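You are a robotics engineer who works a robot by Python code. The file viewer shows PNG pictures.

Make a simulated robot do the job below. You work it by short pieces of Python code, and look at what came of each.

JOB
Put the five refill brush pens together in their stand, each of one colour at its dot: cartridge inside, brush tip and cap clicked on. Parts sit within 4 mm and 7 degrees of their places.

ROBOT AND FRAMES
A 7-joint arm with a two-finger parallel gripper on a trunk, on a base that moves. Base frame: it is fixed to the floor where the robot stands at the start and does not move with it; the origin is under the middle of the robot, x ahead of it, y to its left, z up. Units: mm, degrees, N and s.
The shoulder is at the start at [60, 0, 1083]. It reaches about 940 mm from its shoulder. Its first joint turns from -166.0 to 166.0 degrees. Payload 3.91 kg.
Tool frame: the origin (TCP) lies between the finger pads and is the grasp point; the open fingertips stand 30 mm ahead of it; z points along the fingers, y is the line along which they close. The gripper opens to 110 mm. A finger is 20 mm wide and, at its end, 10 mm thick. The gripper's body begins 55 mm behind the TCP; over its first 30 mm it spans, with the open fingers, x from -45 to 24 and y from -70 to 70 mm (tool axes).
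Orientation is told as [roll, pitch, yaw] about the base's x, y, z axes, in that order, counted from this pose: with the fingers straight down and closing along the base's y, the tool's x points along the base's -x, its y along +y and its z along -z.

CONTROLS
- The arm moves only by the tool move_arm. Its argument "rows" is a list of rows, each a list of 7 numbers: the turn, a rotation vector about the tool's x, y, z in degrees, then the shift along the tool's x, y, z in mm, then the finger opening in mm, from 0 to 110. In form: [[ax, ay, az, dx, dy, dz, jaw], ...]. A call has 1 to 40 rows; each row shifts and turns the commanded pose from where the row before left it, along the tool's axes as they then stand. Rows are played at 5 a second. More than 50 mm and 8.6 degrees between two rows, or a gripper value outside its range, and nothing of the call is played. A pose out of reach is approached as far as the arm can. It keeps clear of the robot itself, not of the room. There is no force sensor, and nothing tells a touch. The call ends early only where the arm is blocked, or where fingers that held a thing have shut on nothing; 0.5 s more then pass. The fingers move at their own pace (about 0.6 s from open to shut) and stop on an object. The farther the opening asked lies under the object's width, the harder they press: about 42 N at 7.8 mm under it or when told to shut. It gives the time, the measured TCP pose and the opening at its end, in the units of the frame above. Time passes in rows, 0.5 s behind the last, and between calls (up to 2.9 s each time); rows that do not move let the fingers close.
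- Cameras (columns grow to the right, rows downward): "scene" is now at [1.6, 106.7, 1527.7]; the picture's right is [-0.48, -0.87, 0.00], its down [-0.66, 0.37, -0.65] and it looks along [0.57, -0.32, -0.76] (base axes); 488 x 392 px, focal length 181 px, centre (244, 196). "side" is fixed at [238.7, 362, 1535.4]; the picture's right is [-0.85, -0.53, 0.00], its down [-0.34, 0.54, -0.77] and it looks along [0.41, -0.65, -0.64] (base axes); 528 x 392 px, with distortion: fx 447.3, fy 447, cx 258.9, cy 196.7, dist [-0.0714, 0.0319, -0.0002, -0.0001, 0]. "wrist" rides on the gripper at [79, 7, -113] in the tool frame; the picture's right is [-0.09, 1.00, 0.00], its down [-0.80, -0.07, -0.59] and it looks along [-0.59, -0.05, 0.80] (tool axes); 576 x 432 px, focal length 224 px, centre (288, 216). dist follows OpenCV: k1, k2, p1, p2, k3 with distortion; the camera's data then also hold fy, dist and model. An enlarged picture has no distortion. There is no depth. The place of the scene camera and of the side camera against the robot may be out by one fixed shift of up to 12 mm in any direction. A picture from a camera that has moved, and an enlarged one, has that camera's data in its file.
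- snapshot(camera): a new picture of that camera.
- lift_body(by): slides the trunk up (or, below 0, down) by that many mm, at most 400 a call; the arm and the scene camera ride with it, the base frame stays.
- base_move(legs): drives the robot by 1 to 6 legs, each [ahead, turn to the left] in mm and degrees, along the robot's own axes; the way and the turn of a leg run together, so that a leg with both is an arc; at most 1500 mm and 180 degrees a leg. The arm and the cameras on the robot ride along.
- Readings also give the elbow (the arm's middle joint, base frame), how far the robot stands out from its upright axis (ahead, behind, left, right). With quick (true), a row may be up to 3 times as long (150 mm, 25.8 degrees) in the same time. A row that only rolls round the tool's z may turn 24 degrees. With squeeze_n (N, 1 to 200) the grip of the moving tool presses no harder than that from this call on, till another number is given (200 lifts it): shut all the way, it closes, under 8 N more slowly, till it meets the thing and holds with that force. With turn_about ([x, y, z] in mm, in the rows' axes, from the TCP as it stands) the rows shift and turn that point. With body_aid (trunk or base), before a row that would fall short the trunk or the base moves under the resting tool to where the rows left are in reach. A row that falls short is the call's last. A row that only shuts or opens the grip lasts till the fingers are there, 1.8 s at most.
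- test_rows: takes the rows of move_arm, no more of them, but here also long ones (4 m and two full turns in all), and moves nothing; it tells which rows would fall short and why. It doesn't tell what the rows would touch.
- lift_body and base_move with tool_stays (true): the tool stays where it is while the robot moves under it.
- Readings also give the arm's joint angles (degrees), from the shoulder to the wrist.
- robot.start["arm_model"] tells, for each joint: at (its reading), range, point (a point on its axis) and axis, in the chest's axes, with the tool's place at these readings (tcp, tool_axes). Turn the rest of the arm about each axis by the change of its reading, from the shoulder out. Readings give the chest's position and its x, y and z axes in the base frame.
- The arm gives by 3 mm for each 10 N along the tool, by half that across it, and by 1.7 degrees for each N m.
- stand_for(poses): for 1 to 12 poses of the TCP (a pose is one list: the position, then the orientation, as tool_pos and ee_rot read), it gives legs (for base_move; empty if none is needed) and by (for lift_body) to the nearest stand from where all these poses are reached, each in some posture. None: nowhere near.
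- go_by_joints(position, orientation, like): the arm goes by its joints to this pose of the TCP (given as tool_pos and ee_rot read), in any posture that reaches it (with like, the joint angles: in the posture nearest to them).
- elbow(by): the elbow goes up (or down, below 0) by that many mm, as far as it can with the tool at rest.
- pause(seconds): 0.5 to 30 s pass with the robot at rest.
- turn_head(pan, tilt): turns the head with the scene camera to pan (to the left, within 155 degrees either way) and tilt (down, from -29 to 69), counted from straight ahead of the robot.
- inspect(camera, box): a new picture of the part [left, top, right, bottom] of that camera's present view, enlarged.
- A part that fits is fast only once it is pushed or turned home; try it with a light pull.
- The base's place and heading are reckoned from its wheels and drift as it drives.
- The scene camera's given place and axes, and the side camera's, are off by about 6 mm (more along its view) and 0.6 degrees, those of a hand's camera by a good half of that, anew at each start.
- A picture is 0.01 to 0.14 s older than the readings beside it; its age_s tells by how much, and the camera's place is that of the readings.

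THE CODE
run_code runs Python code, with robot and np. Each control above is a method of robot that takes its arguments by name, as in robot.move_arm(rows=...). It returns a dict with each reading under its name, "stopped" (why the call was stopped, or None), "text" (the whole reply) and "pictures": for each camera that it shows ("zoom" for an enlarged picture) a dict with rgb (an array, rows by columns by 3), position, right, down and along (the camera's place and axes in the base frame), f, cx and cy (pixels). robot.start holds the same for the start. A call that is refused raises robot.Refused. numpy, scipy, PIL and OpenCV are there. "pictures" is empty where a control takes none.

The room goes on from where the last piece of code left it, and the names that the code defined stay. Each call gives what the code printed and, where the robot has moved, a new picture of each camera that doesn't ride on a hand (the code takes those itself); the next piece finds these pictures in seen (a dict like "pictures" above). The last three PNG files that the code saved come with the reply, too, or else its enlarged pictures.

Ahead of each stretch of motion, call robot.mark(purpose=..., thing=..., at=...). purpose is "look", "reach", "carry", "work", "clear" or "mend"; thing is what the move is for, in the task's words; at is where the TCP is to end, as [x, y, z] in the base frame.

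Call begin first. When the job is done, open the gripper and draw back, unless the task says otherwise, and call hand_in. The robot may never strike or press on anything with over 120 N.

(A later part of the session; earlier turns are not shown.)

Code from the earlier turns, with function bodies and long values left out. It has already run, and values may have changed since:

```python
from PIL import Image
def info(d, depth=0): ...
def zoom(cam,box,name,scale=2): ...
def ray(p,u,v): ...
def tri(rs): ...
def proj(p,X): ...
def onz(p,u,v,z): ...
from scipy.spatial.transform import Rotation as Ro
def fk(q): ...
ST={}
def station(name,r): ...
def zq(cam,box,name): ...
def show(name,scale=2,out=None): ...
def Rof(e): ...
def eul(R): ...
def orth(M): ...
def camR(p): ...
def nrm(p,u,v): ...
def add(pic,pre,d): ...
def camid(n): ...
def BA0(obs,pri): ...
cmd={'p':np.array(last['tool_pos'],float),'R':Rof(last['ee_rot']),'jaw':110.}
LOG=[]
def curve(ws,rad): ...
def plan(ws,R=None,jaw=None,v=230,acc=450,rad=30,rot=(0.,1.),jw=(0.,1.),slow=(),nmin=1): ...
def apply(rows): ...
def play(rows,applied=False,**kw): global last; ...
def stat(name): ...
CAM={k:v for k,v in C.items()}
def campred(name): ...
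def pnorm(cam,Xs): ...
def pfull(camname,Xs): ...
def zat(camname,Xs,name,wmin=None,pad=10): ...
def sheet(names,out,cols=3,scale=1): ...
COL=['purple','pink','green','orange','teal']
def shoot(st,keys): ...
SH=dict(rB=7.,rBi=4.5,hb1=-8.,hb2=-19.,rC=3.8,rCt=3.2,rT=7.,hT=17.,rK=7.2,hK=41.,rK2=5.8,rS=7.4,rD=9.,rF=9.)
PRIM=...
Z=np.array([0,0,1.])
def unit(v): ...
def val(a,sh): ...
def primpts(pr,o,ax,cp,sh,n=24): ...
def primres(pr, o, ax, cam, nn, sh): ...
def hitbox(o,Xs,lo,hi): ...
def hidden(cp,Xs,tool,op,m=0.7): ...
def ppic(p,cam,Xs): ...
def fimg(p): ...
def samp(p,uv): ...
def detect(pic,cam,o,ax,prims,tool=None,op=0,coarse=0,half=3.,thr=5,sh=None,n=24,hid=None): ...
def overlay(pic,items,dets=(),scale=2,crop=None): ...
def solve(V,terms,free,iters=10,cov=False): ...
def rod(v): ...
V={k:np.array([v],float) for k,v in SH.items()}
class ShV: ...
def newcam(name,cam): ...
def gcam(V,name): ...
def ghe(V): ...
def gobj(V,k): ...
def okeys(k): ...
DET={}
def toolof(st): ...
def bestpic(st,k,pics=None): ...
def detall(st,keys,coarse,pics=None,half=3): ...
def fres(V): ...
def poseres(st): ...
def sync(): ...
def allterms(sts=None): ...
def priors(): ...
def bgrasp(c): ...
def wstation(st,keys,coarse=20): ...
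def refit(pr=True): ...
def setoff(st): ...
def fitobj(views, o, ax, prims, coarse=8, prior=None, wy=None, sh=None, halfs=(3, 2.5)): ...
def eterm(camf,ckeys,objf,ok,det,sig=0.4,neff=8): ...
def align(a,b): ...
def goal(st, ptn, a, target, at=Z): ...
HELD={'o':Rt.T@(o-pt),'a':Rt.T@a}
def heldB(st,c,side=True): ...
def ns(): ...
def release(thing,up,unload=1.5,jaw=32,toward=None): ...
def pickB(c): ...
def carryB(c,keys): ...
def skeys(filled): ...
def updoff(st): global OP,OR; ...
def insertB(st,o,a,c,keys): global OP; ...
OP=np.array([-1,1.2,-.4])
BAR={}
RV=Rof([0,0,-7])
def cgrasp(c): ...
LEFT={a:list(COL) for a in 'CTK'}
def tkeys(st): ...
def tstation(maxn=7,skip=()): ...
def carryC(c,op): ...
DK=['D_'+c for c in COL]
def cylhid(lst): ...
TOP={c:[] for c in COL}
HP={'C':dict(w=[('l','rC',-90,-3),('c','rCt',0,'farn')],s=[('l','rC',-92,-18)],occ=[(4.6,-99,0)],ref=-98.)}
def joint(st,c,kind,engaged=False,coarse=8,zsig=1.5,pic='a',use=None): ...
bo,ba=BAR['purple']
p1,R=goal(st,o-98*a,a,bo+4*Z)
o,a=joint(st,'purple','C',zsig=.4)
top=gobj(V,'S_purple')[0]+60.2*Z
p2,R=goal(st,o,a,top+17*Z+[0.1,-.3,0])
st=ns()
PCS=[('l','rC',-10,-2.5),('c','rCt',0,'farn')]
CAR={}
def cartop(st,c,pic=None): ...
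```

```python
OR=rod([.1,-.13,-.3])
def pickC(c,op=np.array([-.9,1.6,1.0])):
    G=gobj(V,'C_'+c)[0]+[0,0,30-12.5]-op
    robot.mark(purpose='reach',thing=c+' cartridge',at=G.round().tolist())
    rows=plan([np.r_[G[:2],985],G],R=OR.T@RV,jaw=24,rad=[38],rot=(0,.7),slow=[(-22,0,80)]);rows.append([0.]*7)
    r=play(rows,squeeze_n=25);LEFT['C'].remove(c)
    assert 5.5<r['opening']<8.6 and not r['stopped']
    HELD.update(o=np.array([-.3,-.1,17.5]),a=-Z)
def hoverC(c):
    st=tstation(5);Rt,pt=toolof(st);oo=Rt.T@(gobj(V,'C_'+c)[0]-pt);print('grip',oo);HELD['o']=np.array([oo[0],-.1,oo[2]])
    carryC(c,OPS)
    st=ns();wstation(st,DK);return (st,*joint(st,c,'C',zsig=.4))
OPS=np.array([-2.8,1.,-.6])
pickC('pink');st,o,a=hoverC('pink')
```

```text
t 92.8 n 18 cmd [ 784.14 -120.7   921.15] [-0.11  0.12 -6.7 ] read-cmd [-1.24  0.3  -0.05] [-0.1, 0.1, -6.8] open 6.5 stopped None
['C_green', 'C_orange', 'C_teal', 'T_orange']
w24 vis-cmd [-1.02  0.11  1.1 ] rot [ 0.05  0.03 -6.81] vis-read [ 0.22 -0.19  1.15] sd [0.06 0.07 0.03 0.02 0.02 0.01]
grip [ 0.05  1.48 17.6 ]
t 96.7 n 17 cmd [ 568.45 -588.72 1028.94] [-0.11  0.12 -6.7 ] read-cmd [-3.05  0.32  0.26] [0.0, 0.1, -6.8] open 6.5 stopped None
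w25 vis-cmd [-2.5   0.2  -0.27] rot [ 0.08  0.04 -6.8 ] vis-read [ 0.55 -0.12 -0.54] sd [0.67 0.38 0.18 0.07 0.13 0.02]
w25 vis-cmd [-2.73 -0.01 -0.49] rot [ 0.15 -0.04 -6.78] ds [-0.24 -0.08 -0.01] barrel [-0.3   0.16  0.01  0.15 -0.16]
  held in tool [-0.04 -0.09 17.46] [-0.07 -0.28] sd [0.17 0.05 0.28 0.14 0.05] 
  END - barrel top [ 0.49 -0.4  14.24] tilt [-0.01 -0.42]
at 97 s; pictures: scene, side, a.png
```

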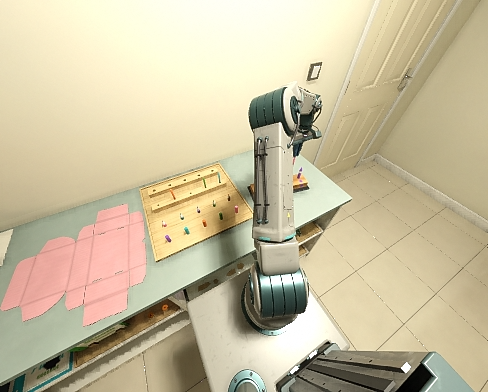

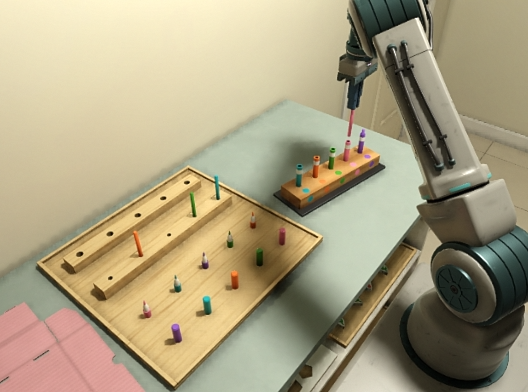

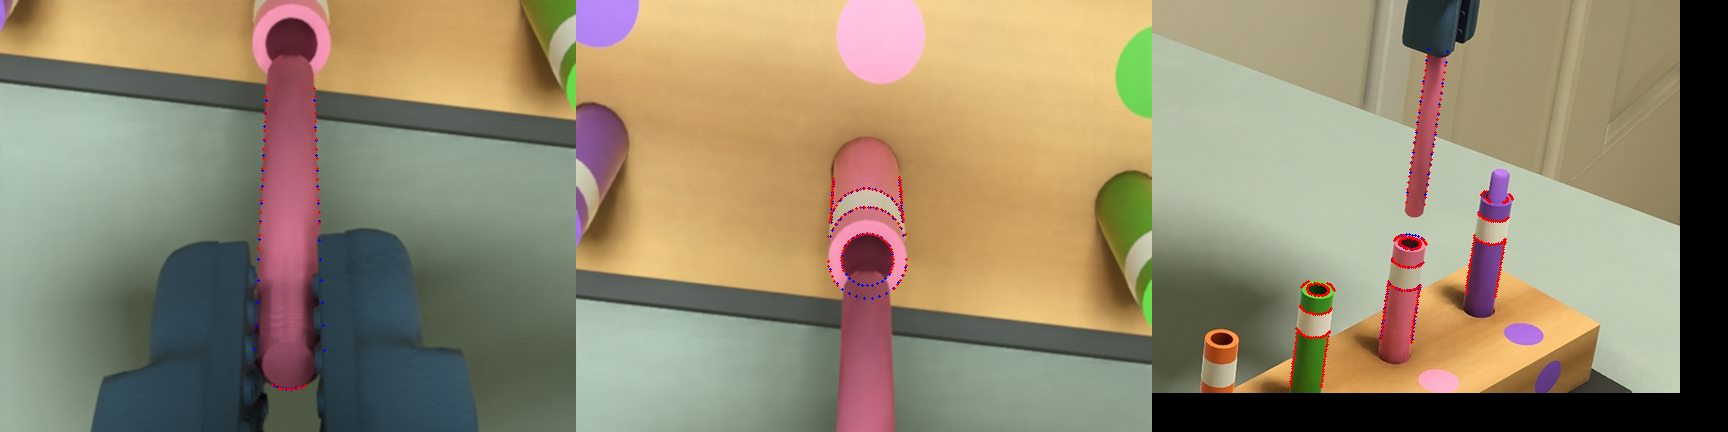

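```python
def insertC(st,o,a,c):
    global OPS,OR
    bo,ba=BAR[c];assert np.linalg.norm((o-98*a-bo)[:2])<4
    p1,R=goal(st,o-98*a,a,bo+4*Z);p2,R=goal(st,o-98*a,a,bo-8*Z)
    r=play(plan([p1,p2],R=R,v=40,rad=2,rot=(0,.4)))
    st=ns();wstation(st,DK);o,a=joint(st,c,'C',zsig=.4)
    e=o-98*a-BAR[c][0];assert e[2]<-5.5 and np.linalg.norm(e[:2])<1.5
    p2,R=goal(st,o,a,gobj(V,'S_'+c)[0]+(60.2+14.5)*Z)
    r=play(plan([p2],v=100))
    release(c+' cartridge',35,unload=0,jaw=24)
    TOP[c]=[(4.9,0,14.5)]
    st=ns();wstation(st,DK);joint(st,c,None,pic='b');cartop(st,c);updoff(st);OPS=OP+[-.3,0,-.3]
insertC(st,o,a,'pink')
pickC('green',OP+[1.3,0,1.2]);st,o,a=hoverC('green')
```

```text
t 97.8 n 4 cmd [ 567.98 -587.46 1006.69] [-0.54  0.08 -6.7 ] read-cmd [-2.88  0.16 -0.69] [-0.5, 0.3, -6.8] open 6.5 stopped None
w26 vis-cmd [-2.19  0.73 -0.15] rot [-0.42  0.26 -6.82] vis-read [0.69 0.57 0.54] sd [0.63 0.33 0.17 0.06 0.13 0.02]
w26 vis-cmd [-2.3   0.55 -0.38] rot [-0.35  0.22 -6.81] ds [-0.24 -0.11 -0.01] barrel [-0.31  0.16  0.01  0.1  -0.13]
  held in tool [ 0.06 -0.12 17.28] [-0.09 -0.26] sd [0.17 0.05 0.27 0.15 0.05] 
  END - barrel top [-0.29  0.44 -7.7 ] tilt [0.31 0.05]
t 99.1 n 5 cmd [ 567.95 -588.17  930.89] [-0.54  0.08 -6.7 ] read-cmd [-2.65  0.17 -0.59] [-0.3, 0.3, -6.9] open 6.5 stopped None
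t 100.7 n 5 cmd [ 567.95 -588.17  965.89] [-0.54  0.08 -6.7 ] read-cmd [-3.25  1.47 -0.19] [-0.4, 0.4, -6.9] open 23.5 stopped None
w27 vis-cmd [-2.59  1.25  0.71] rot [-0.42  0.39 -6.82] vis-read [ 0.67 -0.22  0.9 ] sd [0.54 0.26 0.15 0.06 0.13 0.01]
w27 vis-cmd [-2.68  1.14  0.52] rot [-0.36  0.33 -6.81] ds [-0.09 -0.17  0.07] barrel [-0.27  0.1  -0.01  0.04 -0.21]
pink cartridge top - barrel top [-0.64 -0.42 14.32] [0.06 0.03 0.08]
t 104.8 n 15 cmd [ 775.   -199.67  920.43] [-0.18 -0.25 -6.89] read-cmd [-2.1   0.97  0.57] [-0.1, 0.0, -6.9] open 6.9 stopped None
['C_teal', 'C_orange']
w28 vis-cmd [-1.43  0.62  1.39] rot [-0.08 -0.02 -6.92] vis-read [ 0.68 -0.35  0.82] sd [0.16 0.36 0.1  0.07 0.06 0.04]
grip [ 0.02  0.55 17.17]
t 108.0 n 14 cmd [ 587.05 -533.87 1027.69] [-0.18 -0.25 -6.89] read-cmd [-2.85  0.17  0.21] [0.0, 0.0, -6.9] open 6.8 stopped None
w29 vis-cmd [-3.23 -0.62 -0.34] rot [ 0.    0.01 -6.89] vis-read [-0.38 -0.78 -0.54] sd [0.67 0.38 0.14 0.07 0.13 0.02]
w29 vis-cmd [-3.62 -0.53 -0.38] rot [-0.01 -0.12 -6.89] ds [-0.22 -0.13  0.09] barrel [ 0.15  0.01  0.01  0.19 -0.19]
  held in tool [-0.34 -0.11 16.91] [-0.17 -0.29] sd [0.18 0.04 0.28 0.14 0.04] 
  END - barrel top [-0.43 -1.25 13.66] tilt [ 0.02 -0.28]
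at 108 s; pictures: scene, side, b.png, a.png
```

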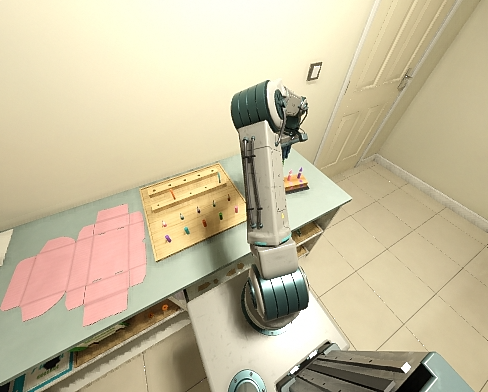

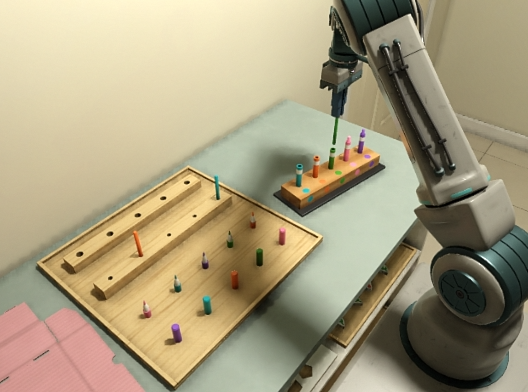

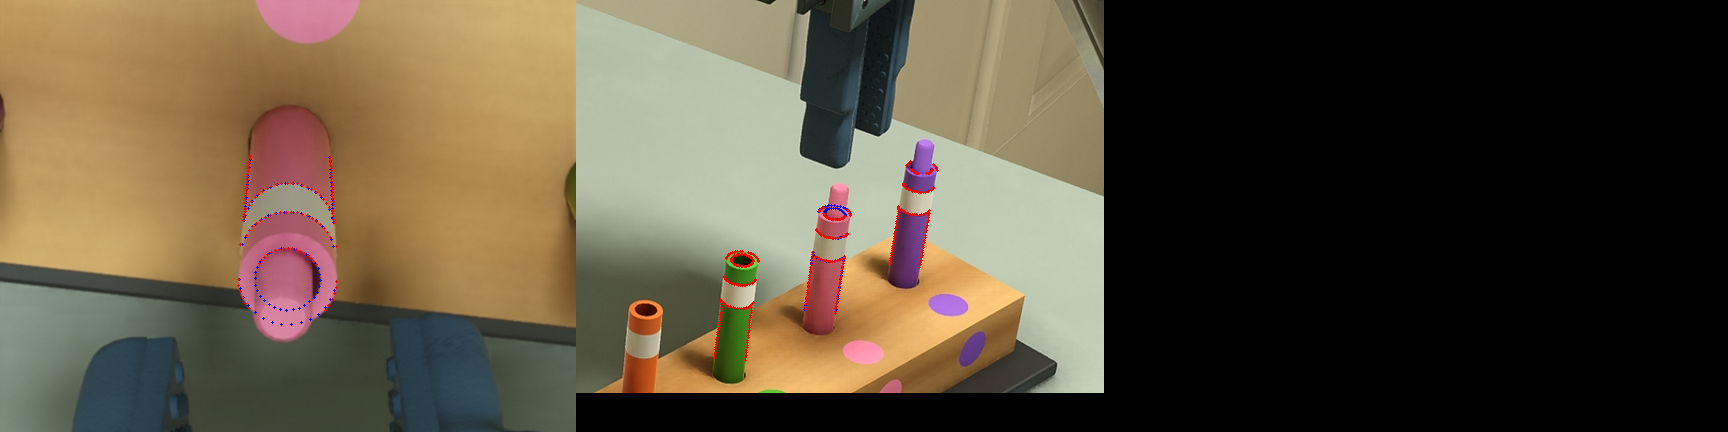

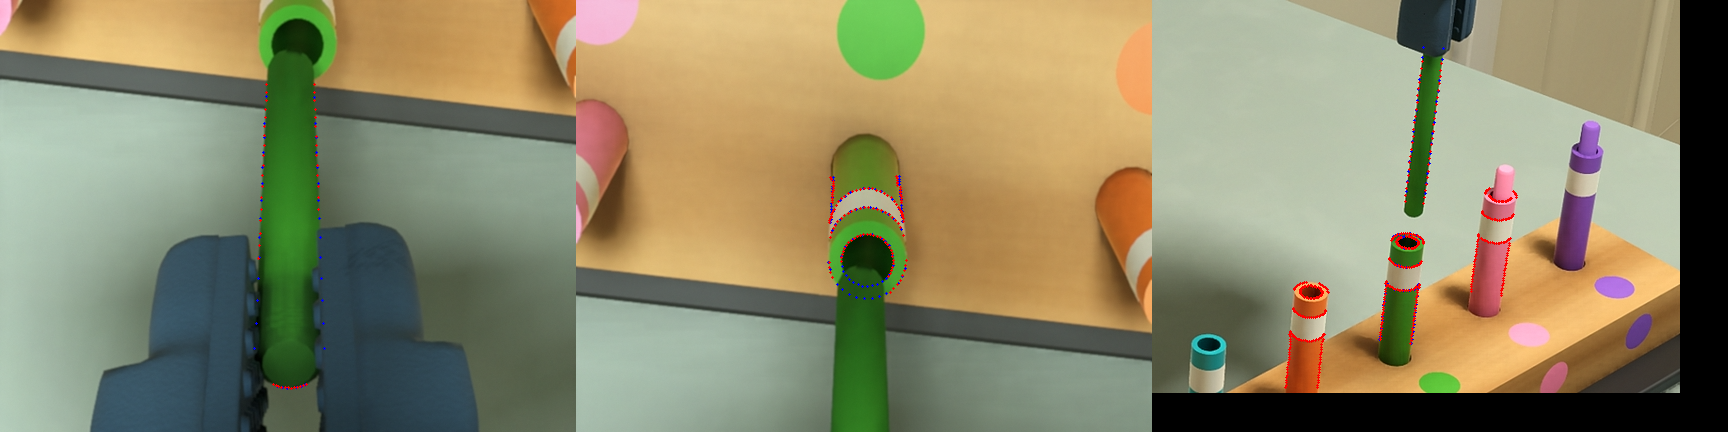

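```python
BIAS=np.array([.45,.35,0])
insertC(st,o+BIAS,a,'green')
pickC('orange',OP+[1.3,0,.9]);st,o,a=hoverC('orange')
```

```text
t 109.2 n 4 cmd [ 587.   -532.4  1006.04] [-0.45 -0.31 -6.89] read-cmd [-2.5  -0.3  -0.54] [-0.3, -0.3, -6.9] open 6.8 stopped None
w30 vis-cmd [-2.44  0.02 -0.14] rot [-0.23 -0.3  -6.9 ] vis-read [0.05 0.32 0.4 ] sd [0.63 0.33 0.13 0.06 0.13 0.02]
w30 vis-cmd [-2.92  0.14 -0.18] rot [-0.25 -0.48 -6.9 ] ds [-0.18 -0.14  0.12] barrel [ 0.17 -0.05 -0.    0.22 -0.31]
  held in tool [-0.14 -0.11 16.61] [-0.14 -0.26] sd [0.17 0.04 0.27 0.15 0.05] 
  END - barrel top [ 0.71  0.36 -7.48] tilt [-0.34  0.03]
t 110.7 n 5 cmd [ 586.8  -532.76  930.03] [-0.45 -0.31 -6.89] read-cmd [-3.3  -0.94 -0.23] [-0.3, -0.3, -6.9] open 6.8 stopped None
t 112.3 n 5 cmd [ 586.8  -532.76  965.03] [-0.45 -0.31 -6.89] read-cmd [-2.8   0.26  0.67] [-0.3, -0.4, -6.9] open 23.5 stopped None
w31 vis-cmd [-2.15  0.67  1.04] rot [-0.27 -0.41 -6.91] vis-read [0.65 0.41 0.37] sd [0.54 0.25 0.13 0.06 0.13 0.01]
w31 vis-cmd [-2.19  0.74  0.93] rot [-0.3  -0.44 -6.92] ds [-0.09 -0.15  0.11] barrel [ 0.35  0.03  0.02  0.2  -0.24]
green cartridge top - barrel top [ 0.39 -0.46 14.24] [0.06 0.03 0.09]
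t 116.7 n 17 cmd [793.56 -40.35 920.32] [-0.15  0.14 -6.98] read-cmd [-2.06 -0.75  1.58] [-0.2, 0.0, -7.0] open 6.6 stopped None
['T_purple', 'T_green']
w32 vis-cmd [-1.36 -0.53  0.71] rot [-0.13 -0.03 -6.97] vis-read [ 0.7   0.22 -0.87] sd [0.63 0.7  0.68 0.13 0.13 0.14]
grip [-0.3   1.36 16.38]
t 120.4 n 17 cmd [ 604.69 -478.44 1026.5 ] [-0.15  0.14 -6.98] read-cmd [-1.79  0.24  0.7 ] [-0.1, 0.1, -6.9] open 6.6 stopped None
w33 vis-cmd [-2.04  0.76  0.07] rot [-0.03  0.11 -6.91] vis-read [-0.26  0.52 -0.64] sd [0.66 0.36 0.17 0.07 0.13 0.02]
w33 vis-cmd [-2.47  1.19 -0.14] rot [-0.15 -0.05 -6.92] ds [-0.16 -0.13  0.09] barrel [ 0.17 -0.05  0.04  0.25 -0.14]
  held in tool [-0.22 -0.07 16.57] [ 0.02 -0.24] sd [0.18 0.04 0.28 0.14 0.05] 
  END - barrel top [-0.09  0.64 13.01] tilt [-0.07 -0.09]
at 120 s; pictures: scene, side, b.png, a.png
```

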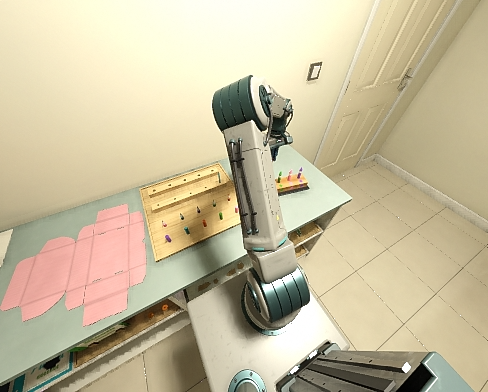

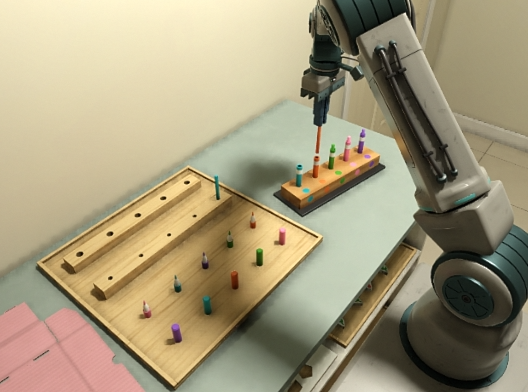

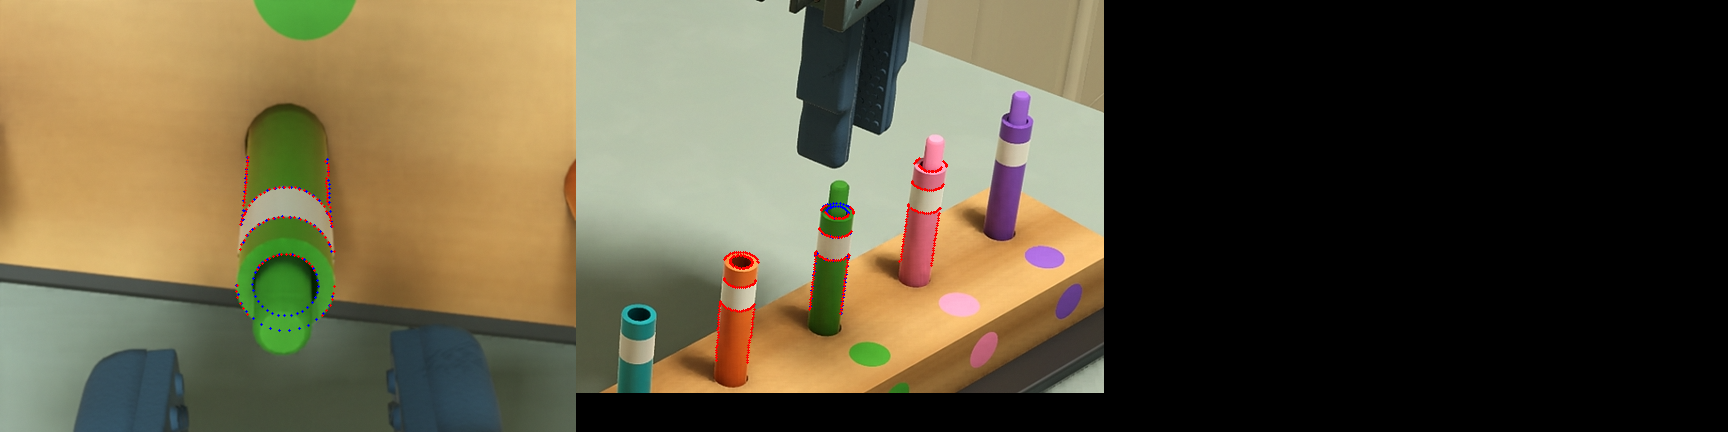

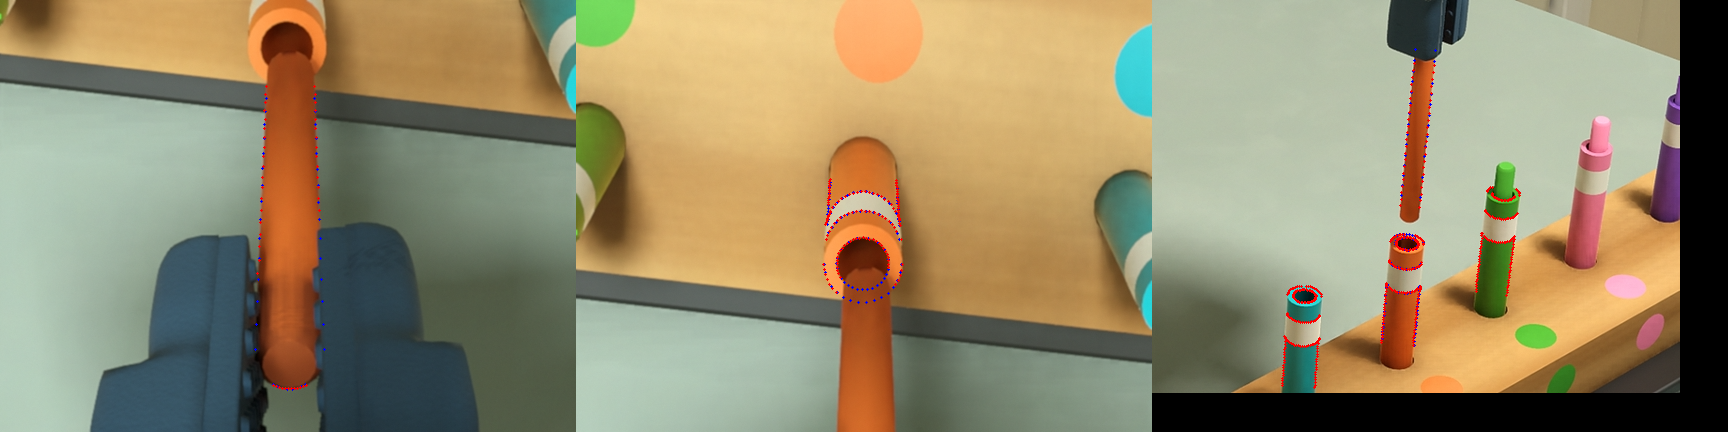

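```python
def bias(st,mean=np.array([-2.5,.6,0])):
    b=0.5*(mean-(toolof(st)[1]-ST[st]['cp']));b[2]=0;return b
insertC(st,o+bias(st)+[.2,0,0],a,'orange')
pickC('teal',np.array([-1.3,.3,1.0]))
carryC('teal',np.array([-2.6,.6,-.3]))
st=ns();wstation(st,DK);o,a=joint(st,'teal','C',zsig=.7,coarse=12)
```

```text
t 121.5 n 4 cmd [ 604.74 -478.61 1005.49] [-0.25  0.2  -6.98] read-cmd [-3.14  1.01  0.21] [-0.1, 0.0, -7.0] open 6.6 stopped None
w34 vis-cmd [-2.9   1.41  0.74] rot [-0.08  0.01 -6.95] vis-read [0.23 0.39 0.53] sd [0.62 0.32 0.16 0.06 0.13 0.02]
w34 vis-cmd [-3.14  1.76  0.49] rot [-0.2  -0.1  -6.97] ds [-0.17 -0.14  0.08] barrel [ 0.1   0.05  0.03  0.15 -0.05]
  held in tool [-0.27 -0.08 16.66] [-0.07 -0.24] sd [0.17 0.04 0.28 0.15 0.05] 
  END - barrel top [-0.64  0.82 -7.44] tilt [-0.03 -0.04]
t 123.0 n 5 cmd [ 605.34 -479.41  929.4 ] [-0.25  0.2  -6.98] read-cmd [-2.84  1.51  1.3 ] [-0.2, 0.0, -7.0] open 6.6 stopped None
t 124.6 n 5 cmd [ 605.34 -479.41  964.4 ] [-0.25  0.2  -6.98] read-cmd [-3.64  2.51 -0.5 ] [-0.2, 0.0, -7.0] open 23.6 stopped None
w35 vis-cmd [-3.04  1.5   0.74] rot [-0.17 -0.02 -6.95] vis-read [ 0.6  -1.01  1.24] sd [0.54 0.25 0.15 0.06 0.13 0.01]
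w35 vis-cmd [-3.2   1.68  0.57] rot [-0.25 -0.12 -6.97] ds [-0.12 -0.11 -0.05] barrel [ 0.17 -0.21  0.04  0.11 -0.14]
orange cartridge top - barrel top [ 0.17 -0.52 14.37] [0.06 0.03 0.09]
t 128.1 n 11 cmd [ 765.44 -278.13  921.15] [ 0.    0.32 -7.01] read-cmd [-2.94  0.73 -0.65] [0.1, 0.4, -7.2] open 6.6 stopped None
t 130.6 n 11 cmd [ 623.24 -423.31 1028.54] [ 0.    0.32 -7.01] read-cmd [-3.44  1.31  0.86] [0.1, 0.4, -7.2] open 6.5 stopped None
w36 vis-cmd [-2.66  0.75  1.26] rot [ 0.13  0.34 -7.18] vis-read [ 0.79 -0.56  0.39] sd [0.66 0.35 0.25 0.07 0.12 0.02]
w36 vis-cmd [-2.98  1.1   0.87] rot [ 0.01  0.21 -7.2 ] ds [-0.25 -0.05 -0.02] barrel [ 0.2   0.24  0.03  0.11 -0.06]
  held in tool [-1.64 -0.05 17.  ] [0.33 0.22] sd [0.23 0.05 0.36 0.17 0.04] 
  END - barrel top [ 0.85 -0.22 15.64] tilt [-0.09  0.22]
at 131 s; pictures: scene, side, b.png, a.png
```

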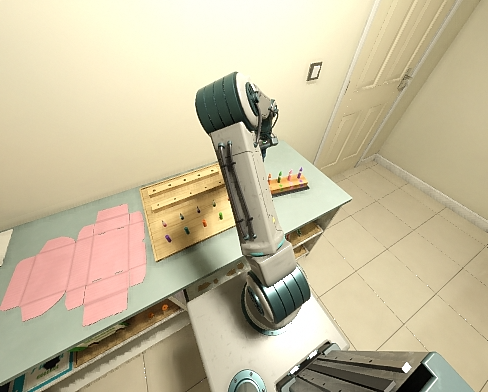

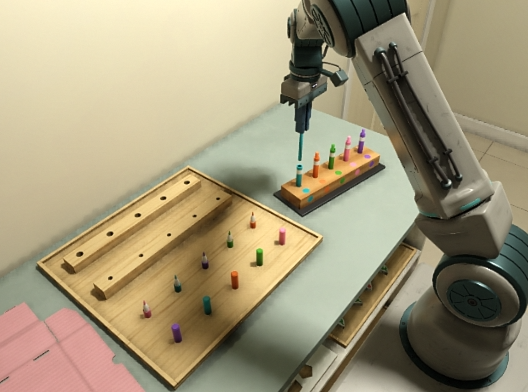

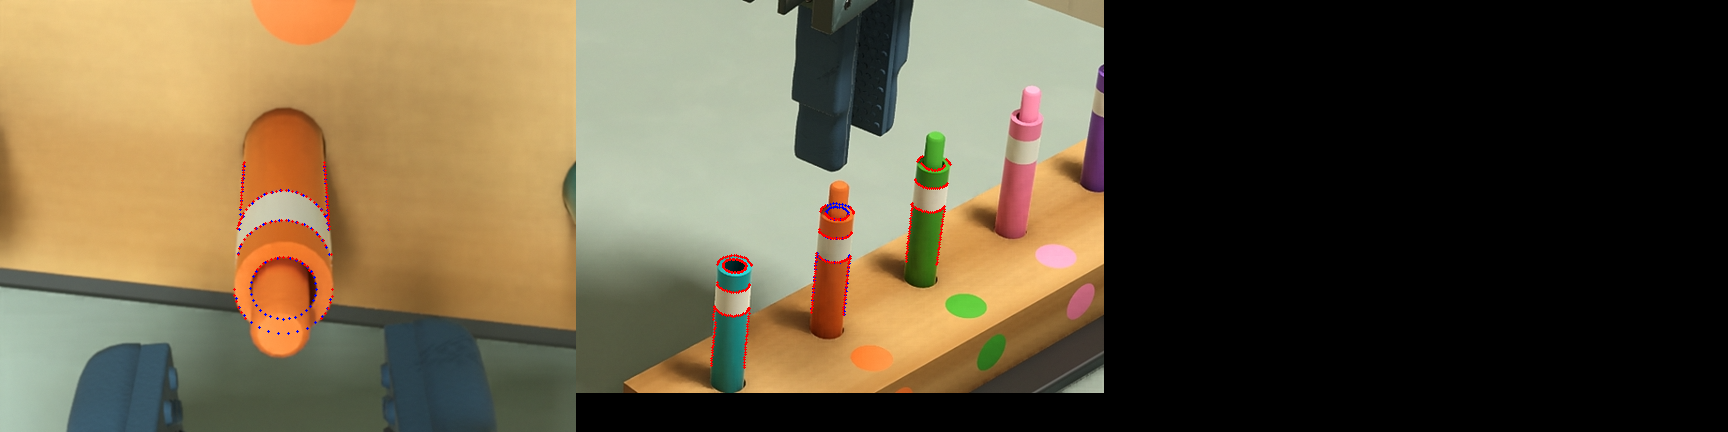

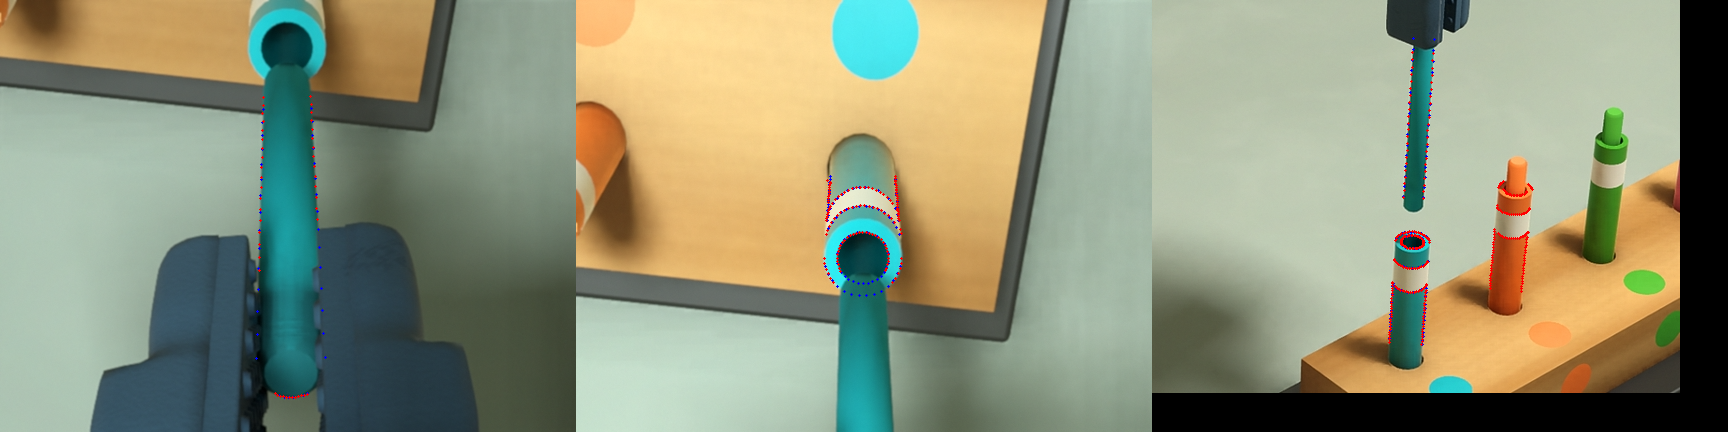

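```python
insertC(st,o+[.2,.4,0],a,'teal')
def tgrasp(k):return gobj(V,k)[0]+[0,0,30+(4 if k[0]=='T' else 16)]
def reachT(k,op):
    G=tgrasp(k)-op;c=k[2:]
    robot.mark(purpose='reach',thing=c+(' brush tip' if k[0]=='T' else ' cap'),at=G.round().tolist())
    r=play(plan([np.r_[G[:2],cmd['p'][2]+5],G+[0,0,14]],R=OR.T@RV,jaw=32,rad=[70],rot=(0,.7),jw=(0,.5),slow=[(-25,0,100)]))
    return tstation(6)
st=reachT('T_purple',OP+[.8,-.5,0])
k='T_purple';Image.fromarray(overlay(st+'_'+k,[(CAM[st],*gobj(V,k),PRIM['T']+[('c',7,18,'all')])],DET[st,k])).save('c.png')
```

```text
t 131.7 n 4 cmd [ 622.38 -423.93 1004.9 ] [ 0.21  0.44 -7.01] read-cmd [-2.98  0.63  0.1 ] [0.1, 0.5, -7.2] open 6.5 stopped None
w37 vis-cmd [-2.97  0.99  0.58] rot [ 0.08  0.53 -7.23] vis-read [0.01 0.36 0.48] sd [0.62 0.3  0.22 0.06 0.12 0.02]
w37 vis-cmd [-3.34  1.3   0.22] rot [-0.05  0.36 -7.25] ds [-0.19 -0.06  0.02] barrel [ 0.26  0.19  0.02  0.13 -0.1 ]
  held in tool [-1.49 -0.09 16.8 ] [0.36 0.13] sd [0.18 0.05 0.28 0.16 0.05] 
  END - barrel top [-0.83 -0.54 -8.44] tilt [0.02 0.17]
t 133.1 n 5 cmd [ 622.9  -423.92  929.83] [ 0.21  0.44 -7.01] read-cmd [-3.7  -0.28  1.87] [0.1, 0.5, -7.2] open 6.5 stopped None
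t 134.8 n 5 cmd [ 622.9  -423.92  964.83] [ 0.21  0.44 -7.01] read-cmd [-4.5   1.22 -0.43] [0.1, 0.5, -7.2] open 23.5 stopped None
w38 vis-cmd [-2.87  1.19  0.51] rot [ 0.09  0.45 -7.24] vis-read [ 1.62 -0.03  0.93] sd [0.53 0.23 0.19 0.06 0.12 0.01]
w38 vis-cmd [-2.84  1.33  0.01] rot [-0.03  0.42 -7.27] ds [-0.17 -0.08 -0.01] barrel [ 0.28  0.17 -0.    0.07 -0.09]
teal cartridge top - barrel top [-0.32 -0.17 14.42] [0.06 0.03 0.09]
t 137.7 n 12 cmd [ 676.06 -106.92  854.66] [ 0.24  0.02 -6.74] read-cmd [-2.26  0.82  1.84] [0.2, 0.2, -7.2] open 31.4 stopped None
['T_purple', 'T_green', 'T_teal', 'K_orange', 'K_green', 'T_orange']
w39 vis-cmd [-1.36  1.31  2.01] rot [ 0.33  0.08 -7.14] vis-read [0.9  0.5  0.17] sd [0.09 0.05 0.03 0.01 0.03 0.01]
at 138 s; pictures: scene, side, a.png, b.png, c.png
```

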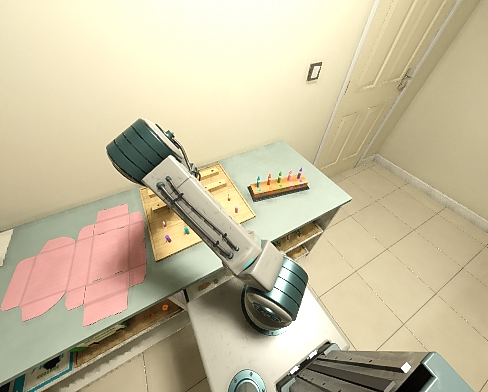

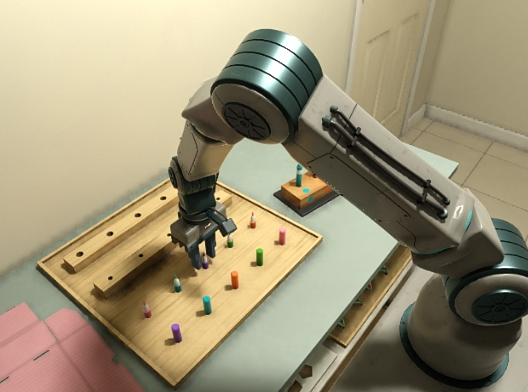

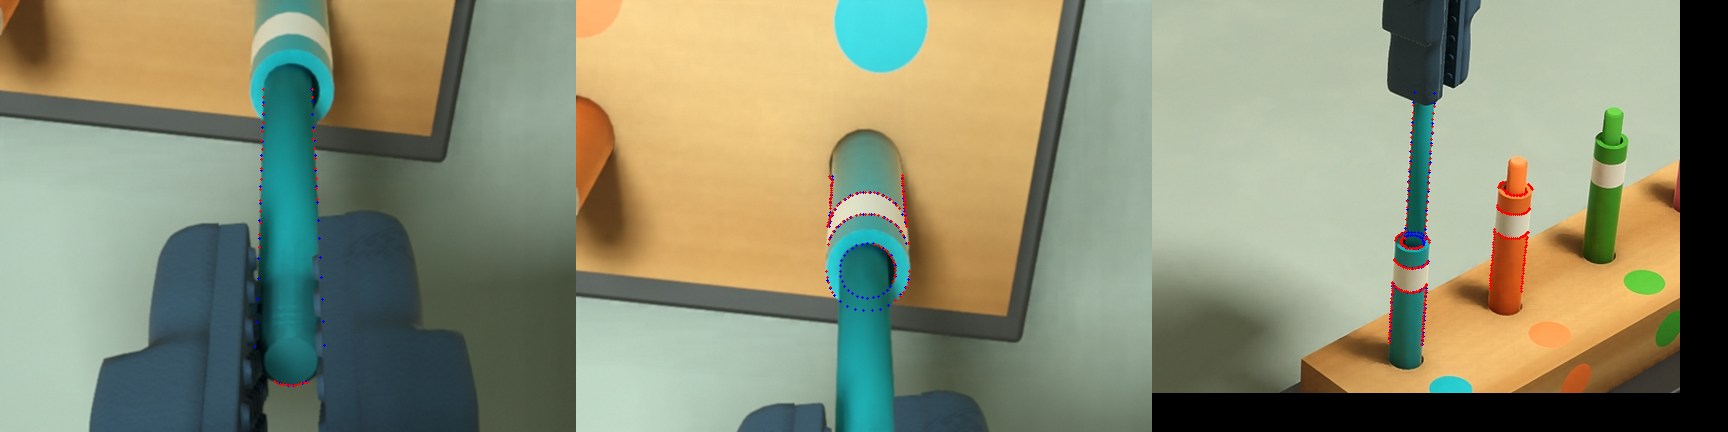

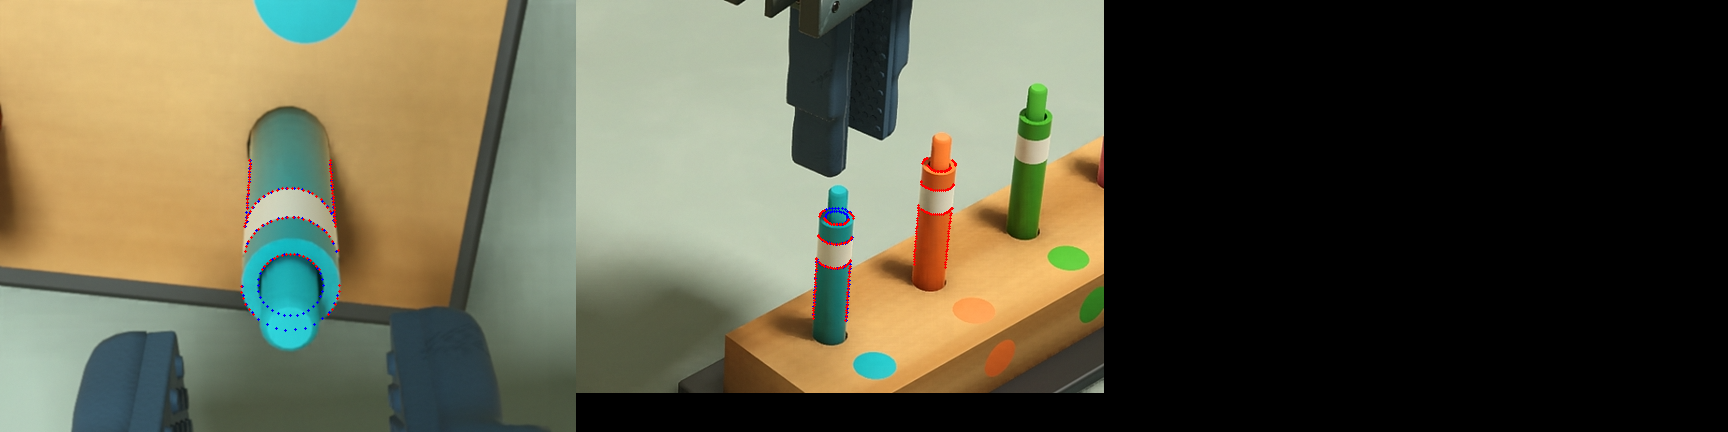

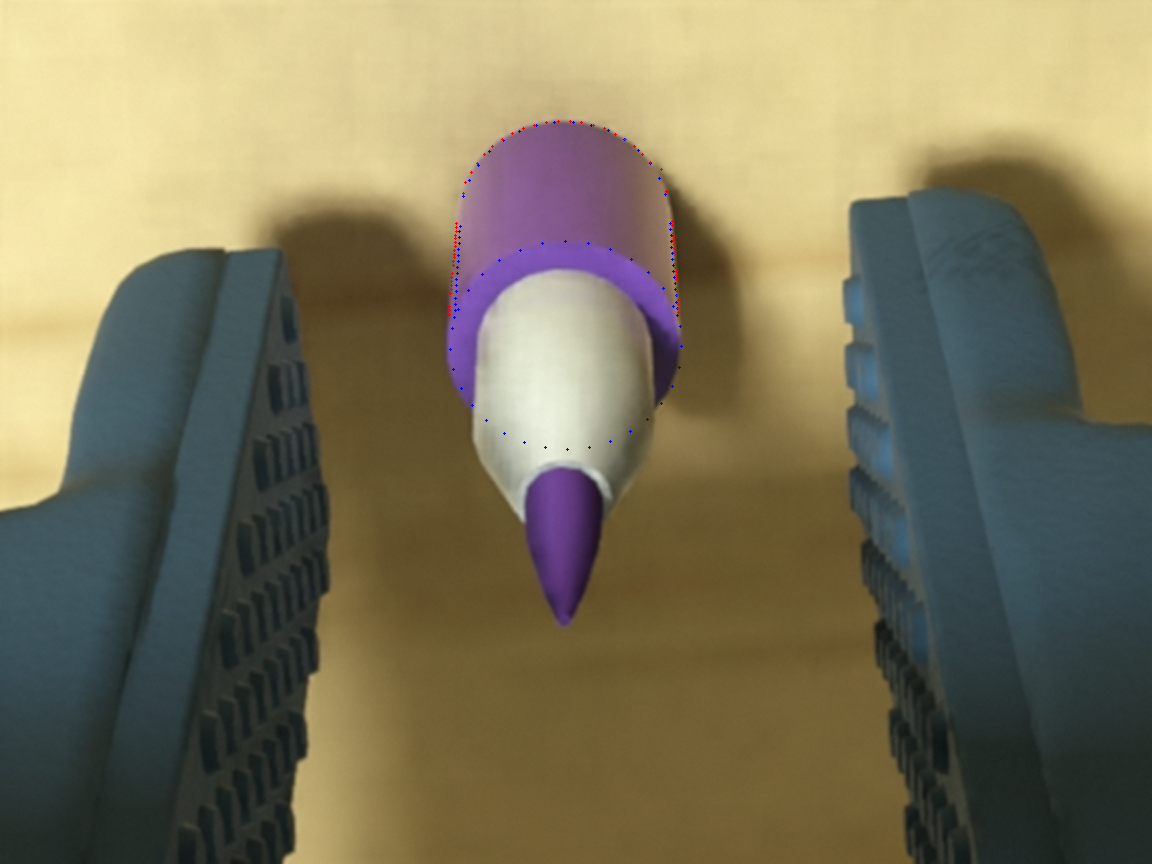

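```python
for k_,v_ in dict(rW=5.,rN=2.1,hN=37.,hT=18.).items():SH[k_]=v_;V[k_]=np.array([v_])
PRIM['T']=[('l','rT',2,16),('c','rT',0,'near'),('c','rW','hT','near'),('c','rN','hN','near')]
TK=['T_'+c for c in COL]
for rep in range(2):
    detall(st,['T_purple','T_green','T_teal'],0,half=6-3*rep);detall('w2',TK,0,half=4-rep)
    for k in TK:DET['side',k]=detect('side_Tt_'+k[2:],CAM['side'],*gobj(V,k),PRIM['T'],half=3-rep)
    solve(V,allterms([st,'w2','side']),['rW','rN','hN','hT','rT','cam_'+st]);sync()
print({k:round(float(v),2) for k,v in SH.items()})
HP['T']=dict(w=PRIM['T'],s=[],occ=[(7.4,0,18),(5.6,18,48)],ref=0.,tx=1.)
def gripT(st,k):
    updoff(st);G=tgrasp(k)+[0,0,.7]-OP
    rows=plan([G],R=OR.T@RV,jaw=22,v=70);rows.append([0.]*7)
    r=play(rows,squeeze_n=35);LEFT[k[0]].remove(k[2:])
    assert 11<r['opening']<15 and not r['stopped']
    st=tstation(5);Rt,pt=toolof(st);oo=gobj(V,k)[0]
    zat(st,[oo,oo+47*Z],st+'_h')
    o,a,D,sd=fitobj([(st+'_h',CAM[st],toolof(st),r['opening']+1)],oo,Z,HP[k[0]]['w'],coarse=12,prior=[2,2,.15,1.5,1.5])
    HELD.update(o=Rt.T@(o-pt),a=Rt.T@a);print('moved',o-oo,'tilt',np.degrees(a[:2]),'in tool',HELD['o'],sd)
    Image.fromarray(overlay(st+'_h',[(CAM[st],o,a,HP[k[0]]['w'])],D,scale=1.5)).save('c.png')
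def carryT(k,op):
    c=k[2:];top=gobj(V,'S_'+c)[0]+60.2*Z;hv=(14+9) if k[0]=='T' else (48+6)
    e=top+[0,0,hv]-RV@HELD['o']-op;p0=cmd['p'].copy()
    robot.mark(purpose='carry',thing=c+(' brush tip' if k[0]=='T' else ' cap'),at=(e-[0,0,hv-(0 if k[0]=='T' else 18)]).round().tolist())
    r=play(plan([np.r_[p0[:2],e[2]+22],e+[0,0,22],e],rad=[80,20],slow=[(0,10,100)]))
    st=ns();wstation(st,DK);o,a=joint(st,c,k[0],zsig=.2)
    return st,o,a
gripT(st,'T_purple')
st,o,a=carryT('T_purple',np.array([-2.9,1.2,0]))
show('y'+st,2,'b')
```

```text
{'rB': 6.93, 'rBi': 4.65, 'hb1': -8.12, 'hb2': -20.26, 'rC': 3.96, 'rCt': 3.26, 'rT': 6.9, 'hT': 18.2, 'rK': 7.06, 'hK': 41.52, 'rK2': 6.94, 'rS': 7.22, 'rD': 8.97, 'rF': 8.98, 'rW': 5.25, 'rN': 2.17, 'hN': 36.21}
t 139.0 n 3 cmd [ 675.1  -107.53  839.58] [-0.01 -0.31 -6.57] read-cmd [-1.4   1.03  0.02] [-0.1, -0.2, -6.9] open 12.8 stopped None
['T_green', 'T_teal', 'K_orange', 'K_green', 'T_orange']
w40 vis-cmd [-1.19  1.43  1.07] rot [-0.11 -0.12 -6.88] vis-read [0.2  0.39 1.05] sd [0.09 0.06 0.05 0.01 0.04 0.01]
moved [ 0.07 -0.22 -0.02] tilt [-0.61  0.06] in tool [-0.13 -0.11 34.01] [0.07 0.04 0.15 0.08 0.09]
t 143.1 n 18 cmd [ 549.93 -643.88  955.75] [-0.01 -0.31 -6.57] read-cmd [-3.93  3.08 -0.65] [-0.1, -0.2, -6.9] open 12.8 stopped None
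w41 vis-cmd [-3.1   2.45 -0.64] rot [-0.04 -0.25 -6.87] vis-read [ 0.83 -0.63  0.01] sd [0.5  0.22 0.2  0.05 0.13 0.01]
w41 vis-cmd [-2.96  2.26 -1.23] rot [ 0.09 -0.24 -6.84] ds [-0.24 -0.22  0.21] barrel [ 0.01 -0.03  0.11  0.06 -0.05]
  held in tool [-0.05 -0.11 34.05] [ 0.29 -0.18] sd [0.09 0.03 0.2  0.09 0.07] 
  END - barrel top [-0.    1.14 21.62] tilt [-0.56 -0.2 ]
at 143 s; pictures: scene, side, c.png, a.png, b.png
```

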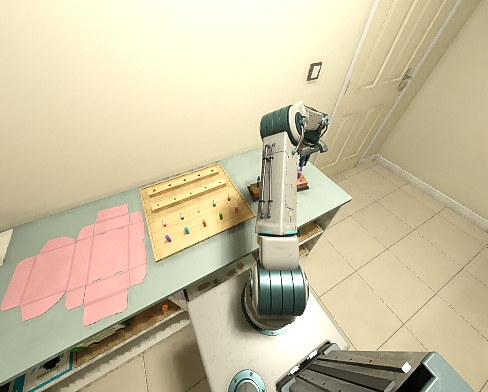

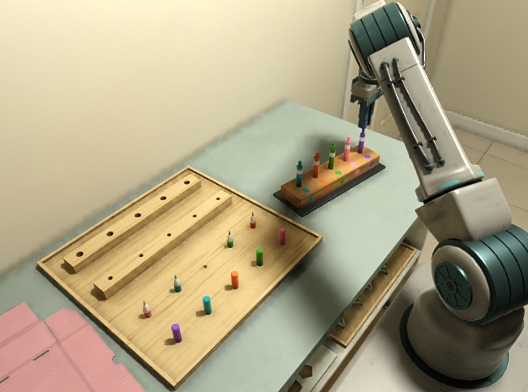

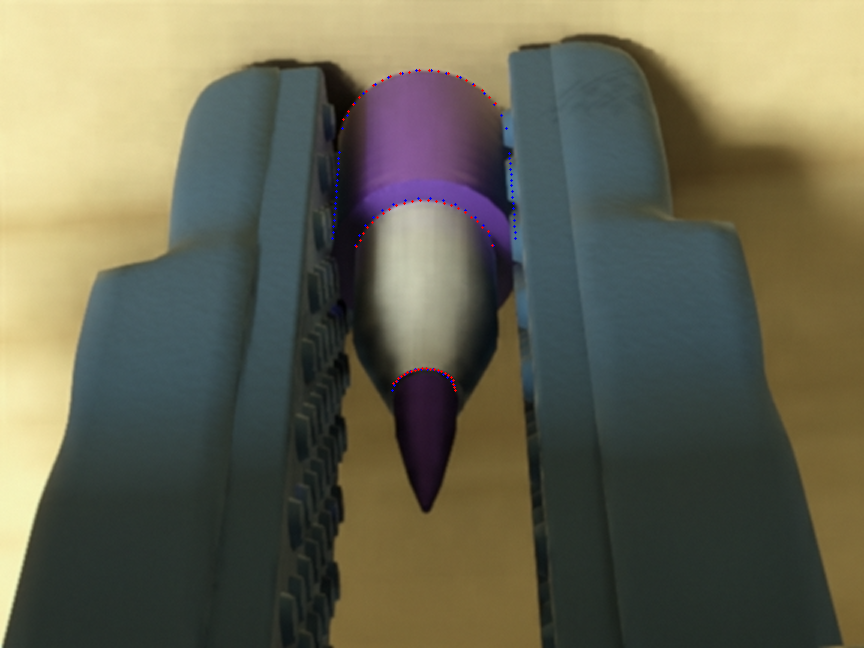

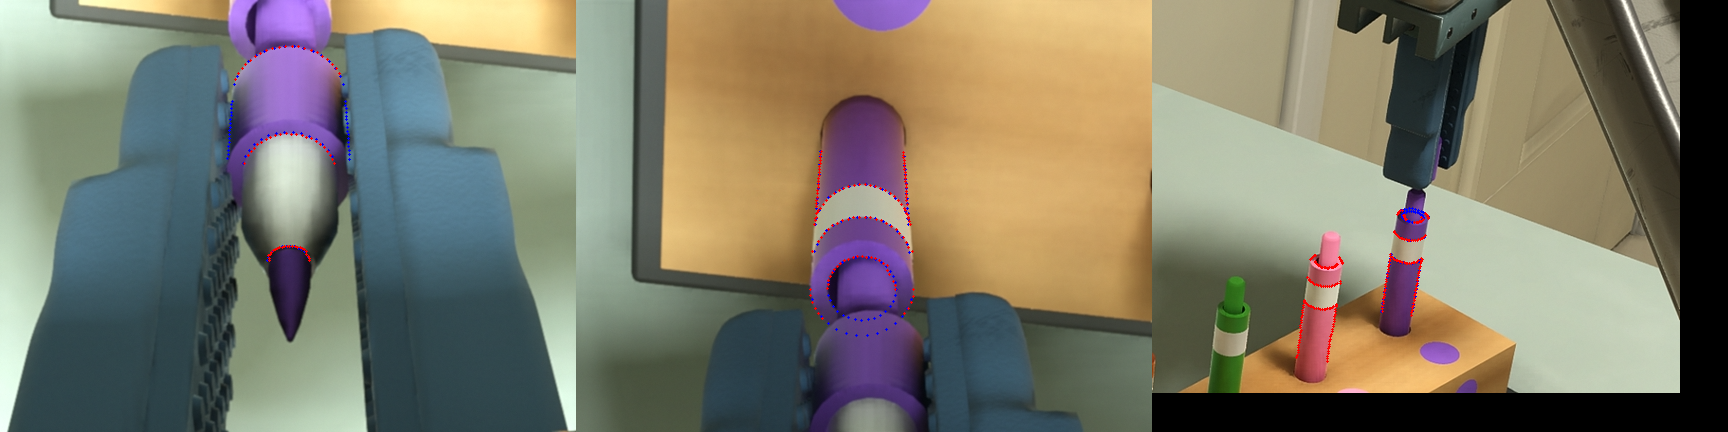

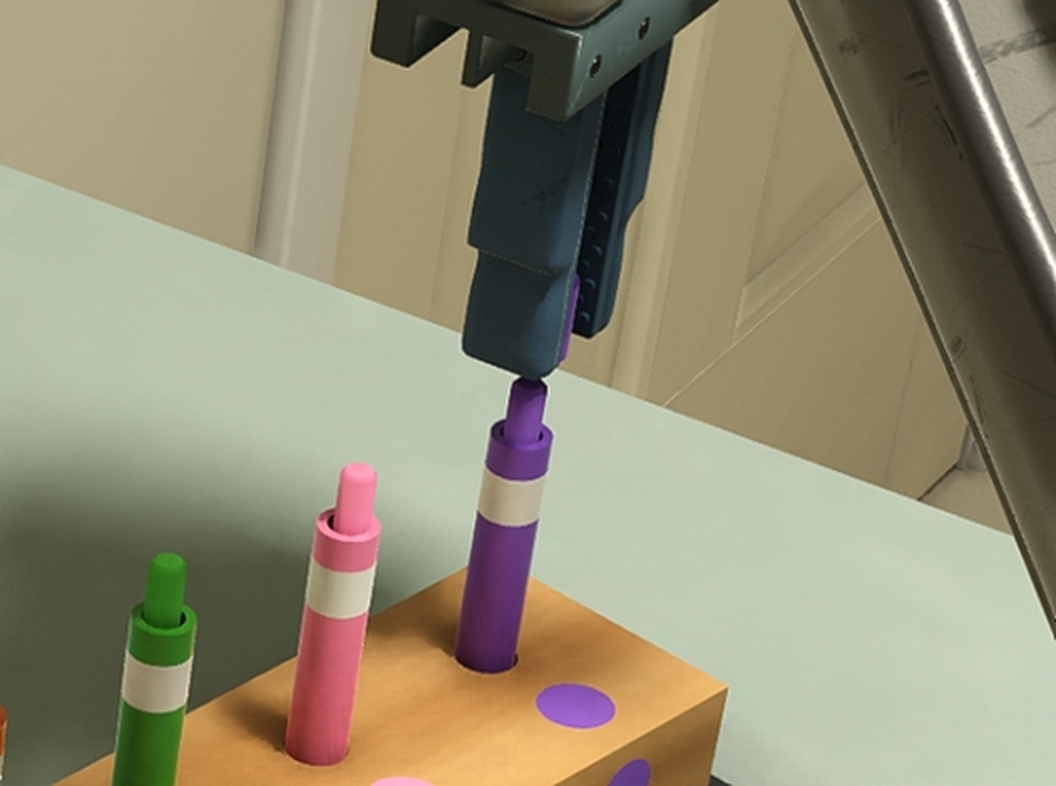

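```python
zat('side',[gobj(V,'T_purple')[0]],'xpeg');show('xpeg',1.5,'b')
bo,ba=BAR['purple']
p1,R=goal(st,o,unit(a+Z),bo+[-.1,.45,16]);p2,R=goal(st,o,unit(a+Z),bo+[0,0,4])
r=play(plan([p1,p2],R=R,v=30,rad=2,rot=(0,.3)))
st=ns();wstation(st,DK);o,a=joint(st,'purple','T',zsig=.2)
```

```text
t 144.2 n 4 cmd [ 550.09 -644.96  938.13] [-0.14 -0.05 -6.57] read-cmd [-3.29  0.96 -1.13] [-0.1, -0.2, -6.9] open 12.8 stopped None
w42 vis-cmd [-3.46  1.37 -0.91] rot [-0.05 -0.2  -6.89] vis-read [-0.17  0.41  0.22] sd [0.46 0.19 0.19 0.05 0.12 0.01]
w42 vis-cmd [-3.27  1.26 -1.27] rot [ 0.04 -0.13 -6.87] ds [-0.16 -0.2   0.23] barrel [ 0.11 -0.1   0.08  0.12 -0.07]
  held in tool [-0.03 -0.14 34.08] [ 0.22 -0.15] sd [0.09 0.04 0.2  0.09 0.08] 
  END - barrel top [-0.33 -0.92  3.96] tilt [-0.38 -0.14]
at 144 s; pictures: scene, side, b.png, a.png
```

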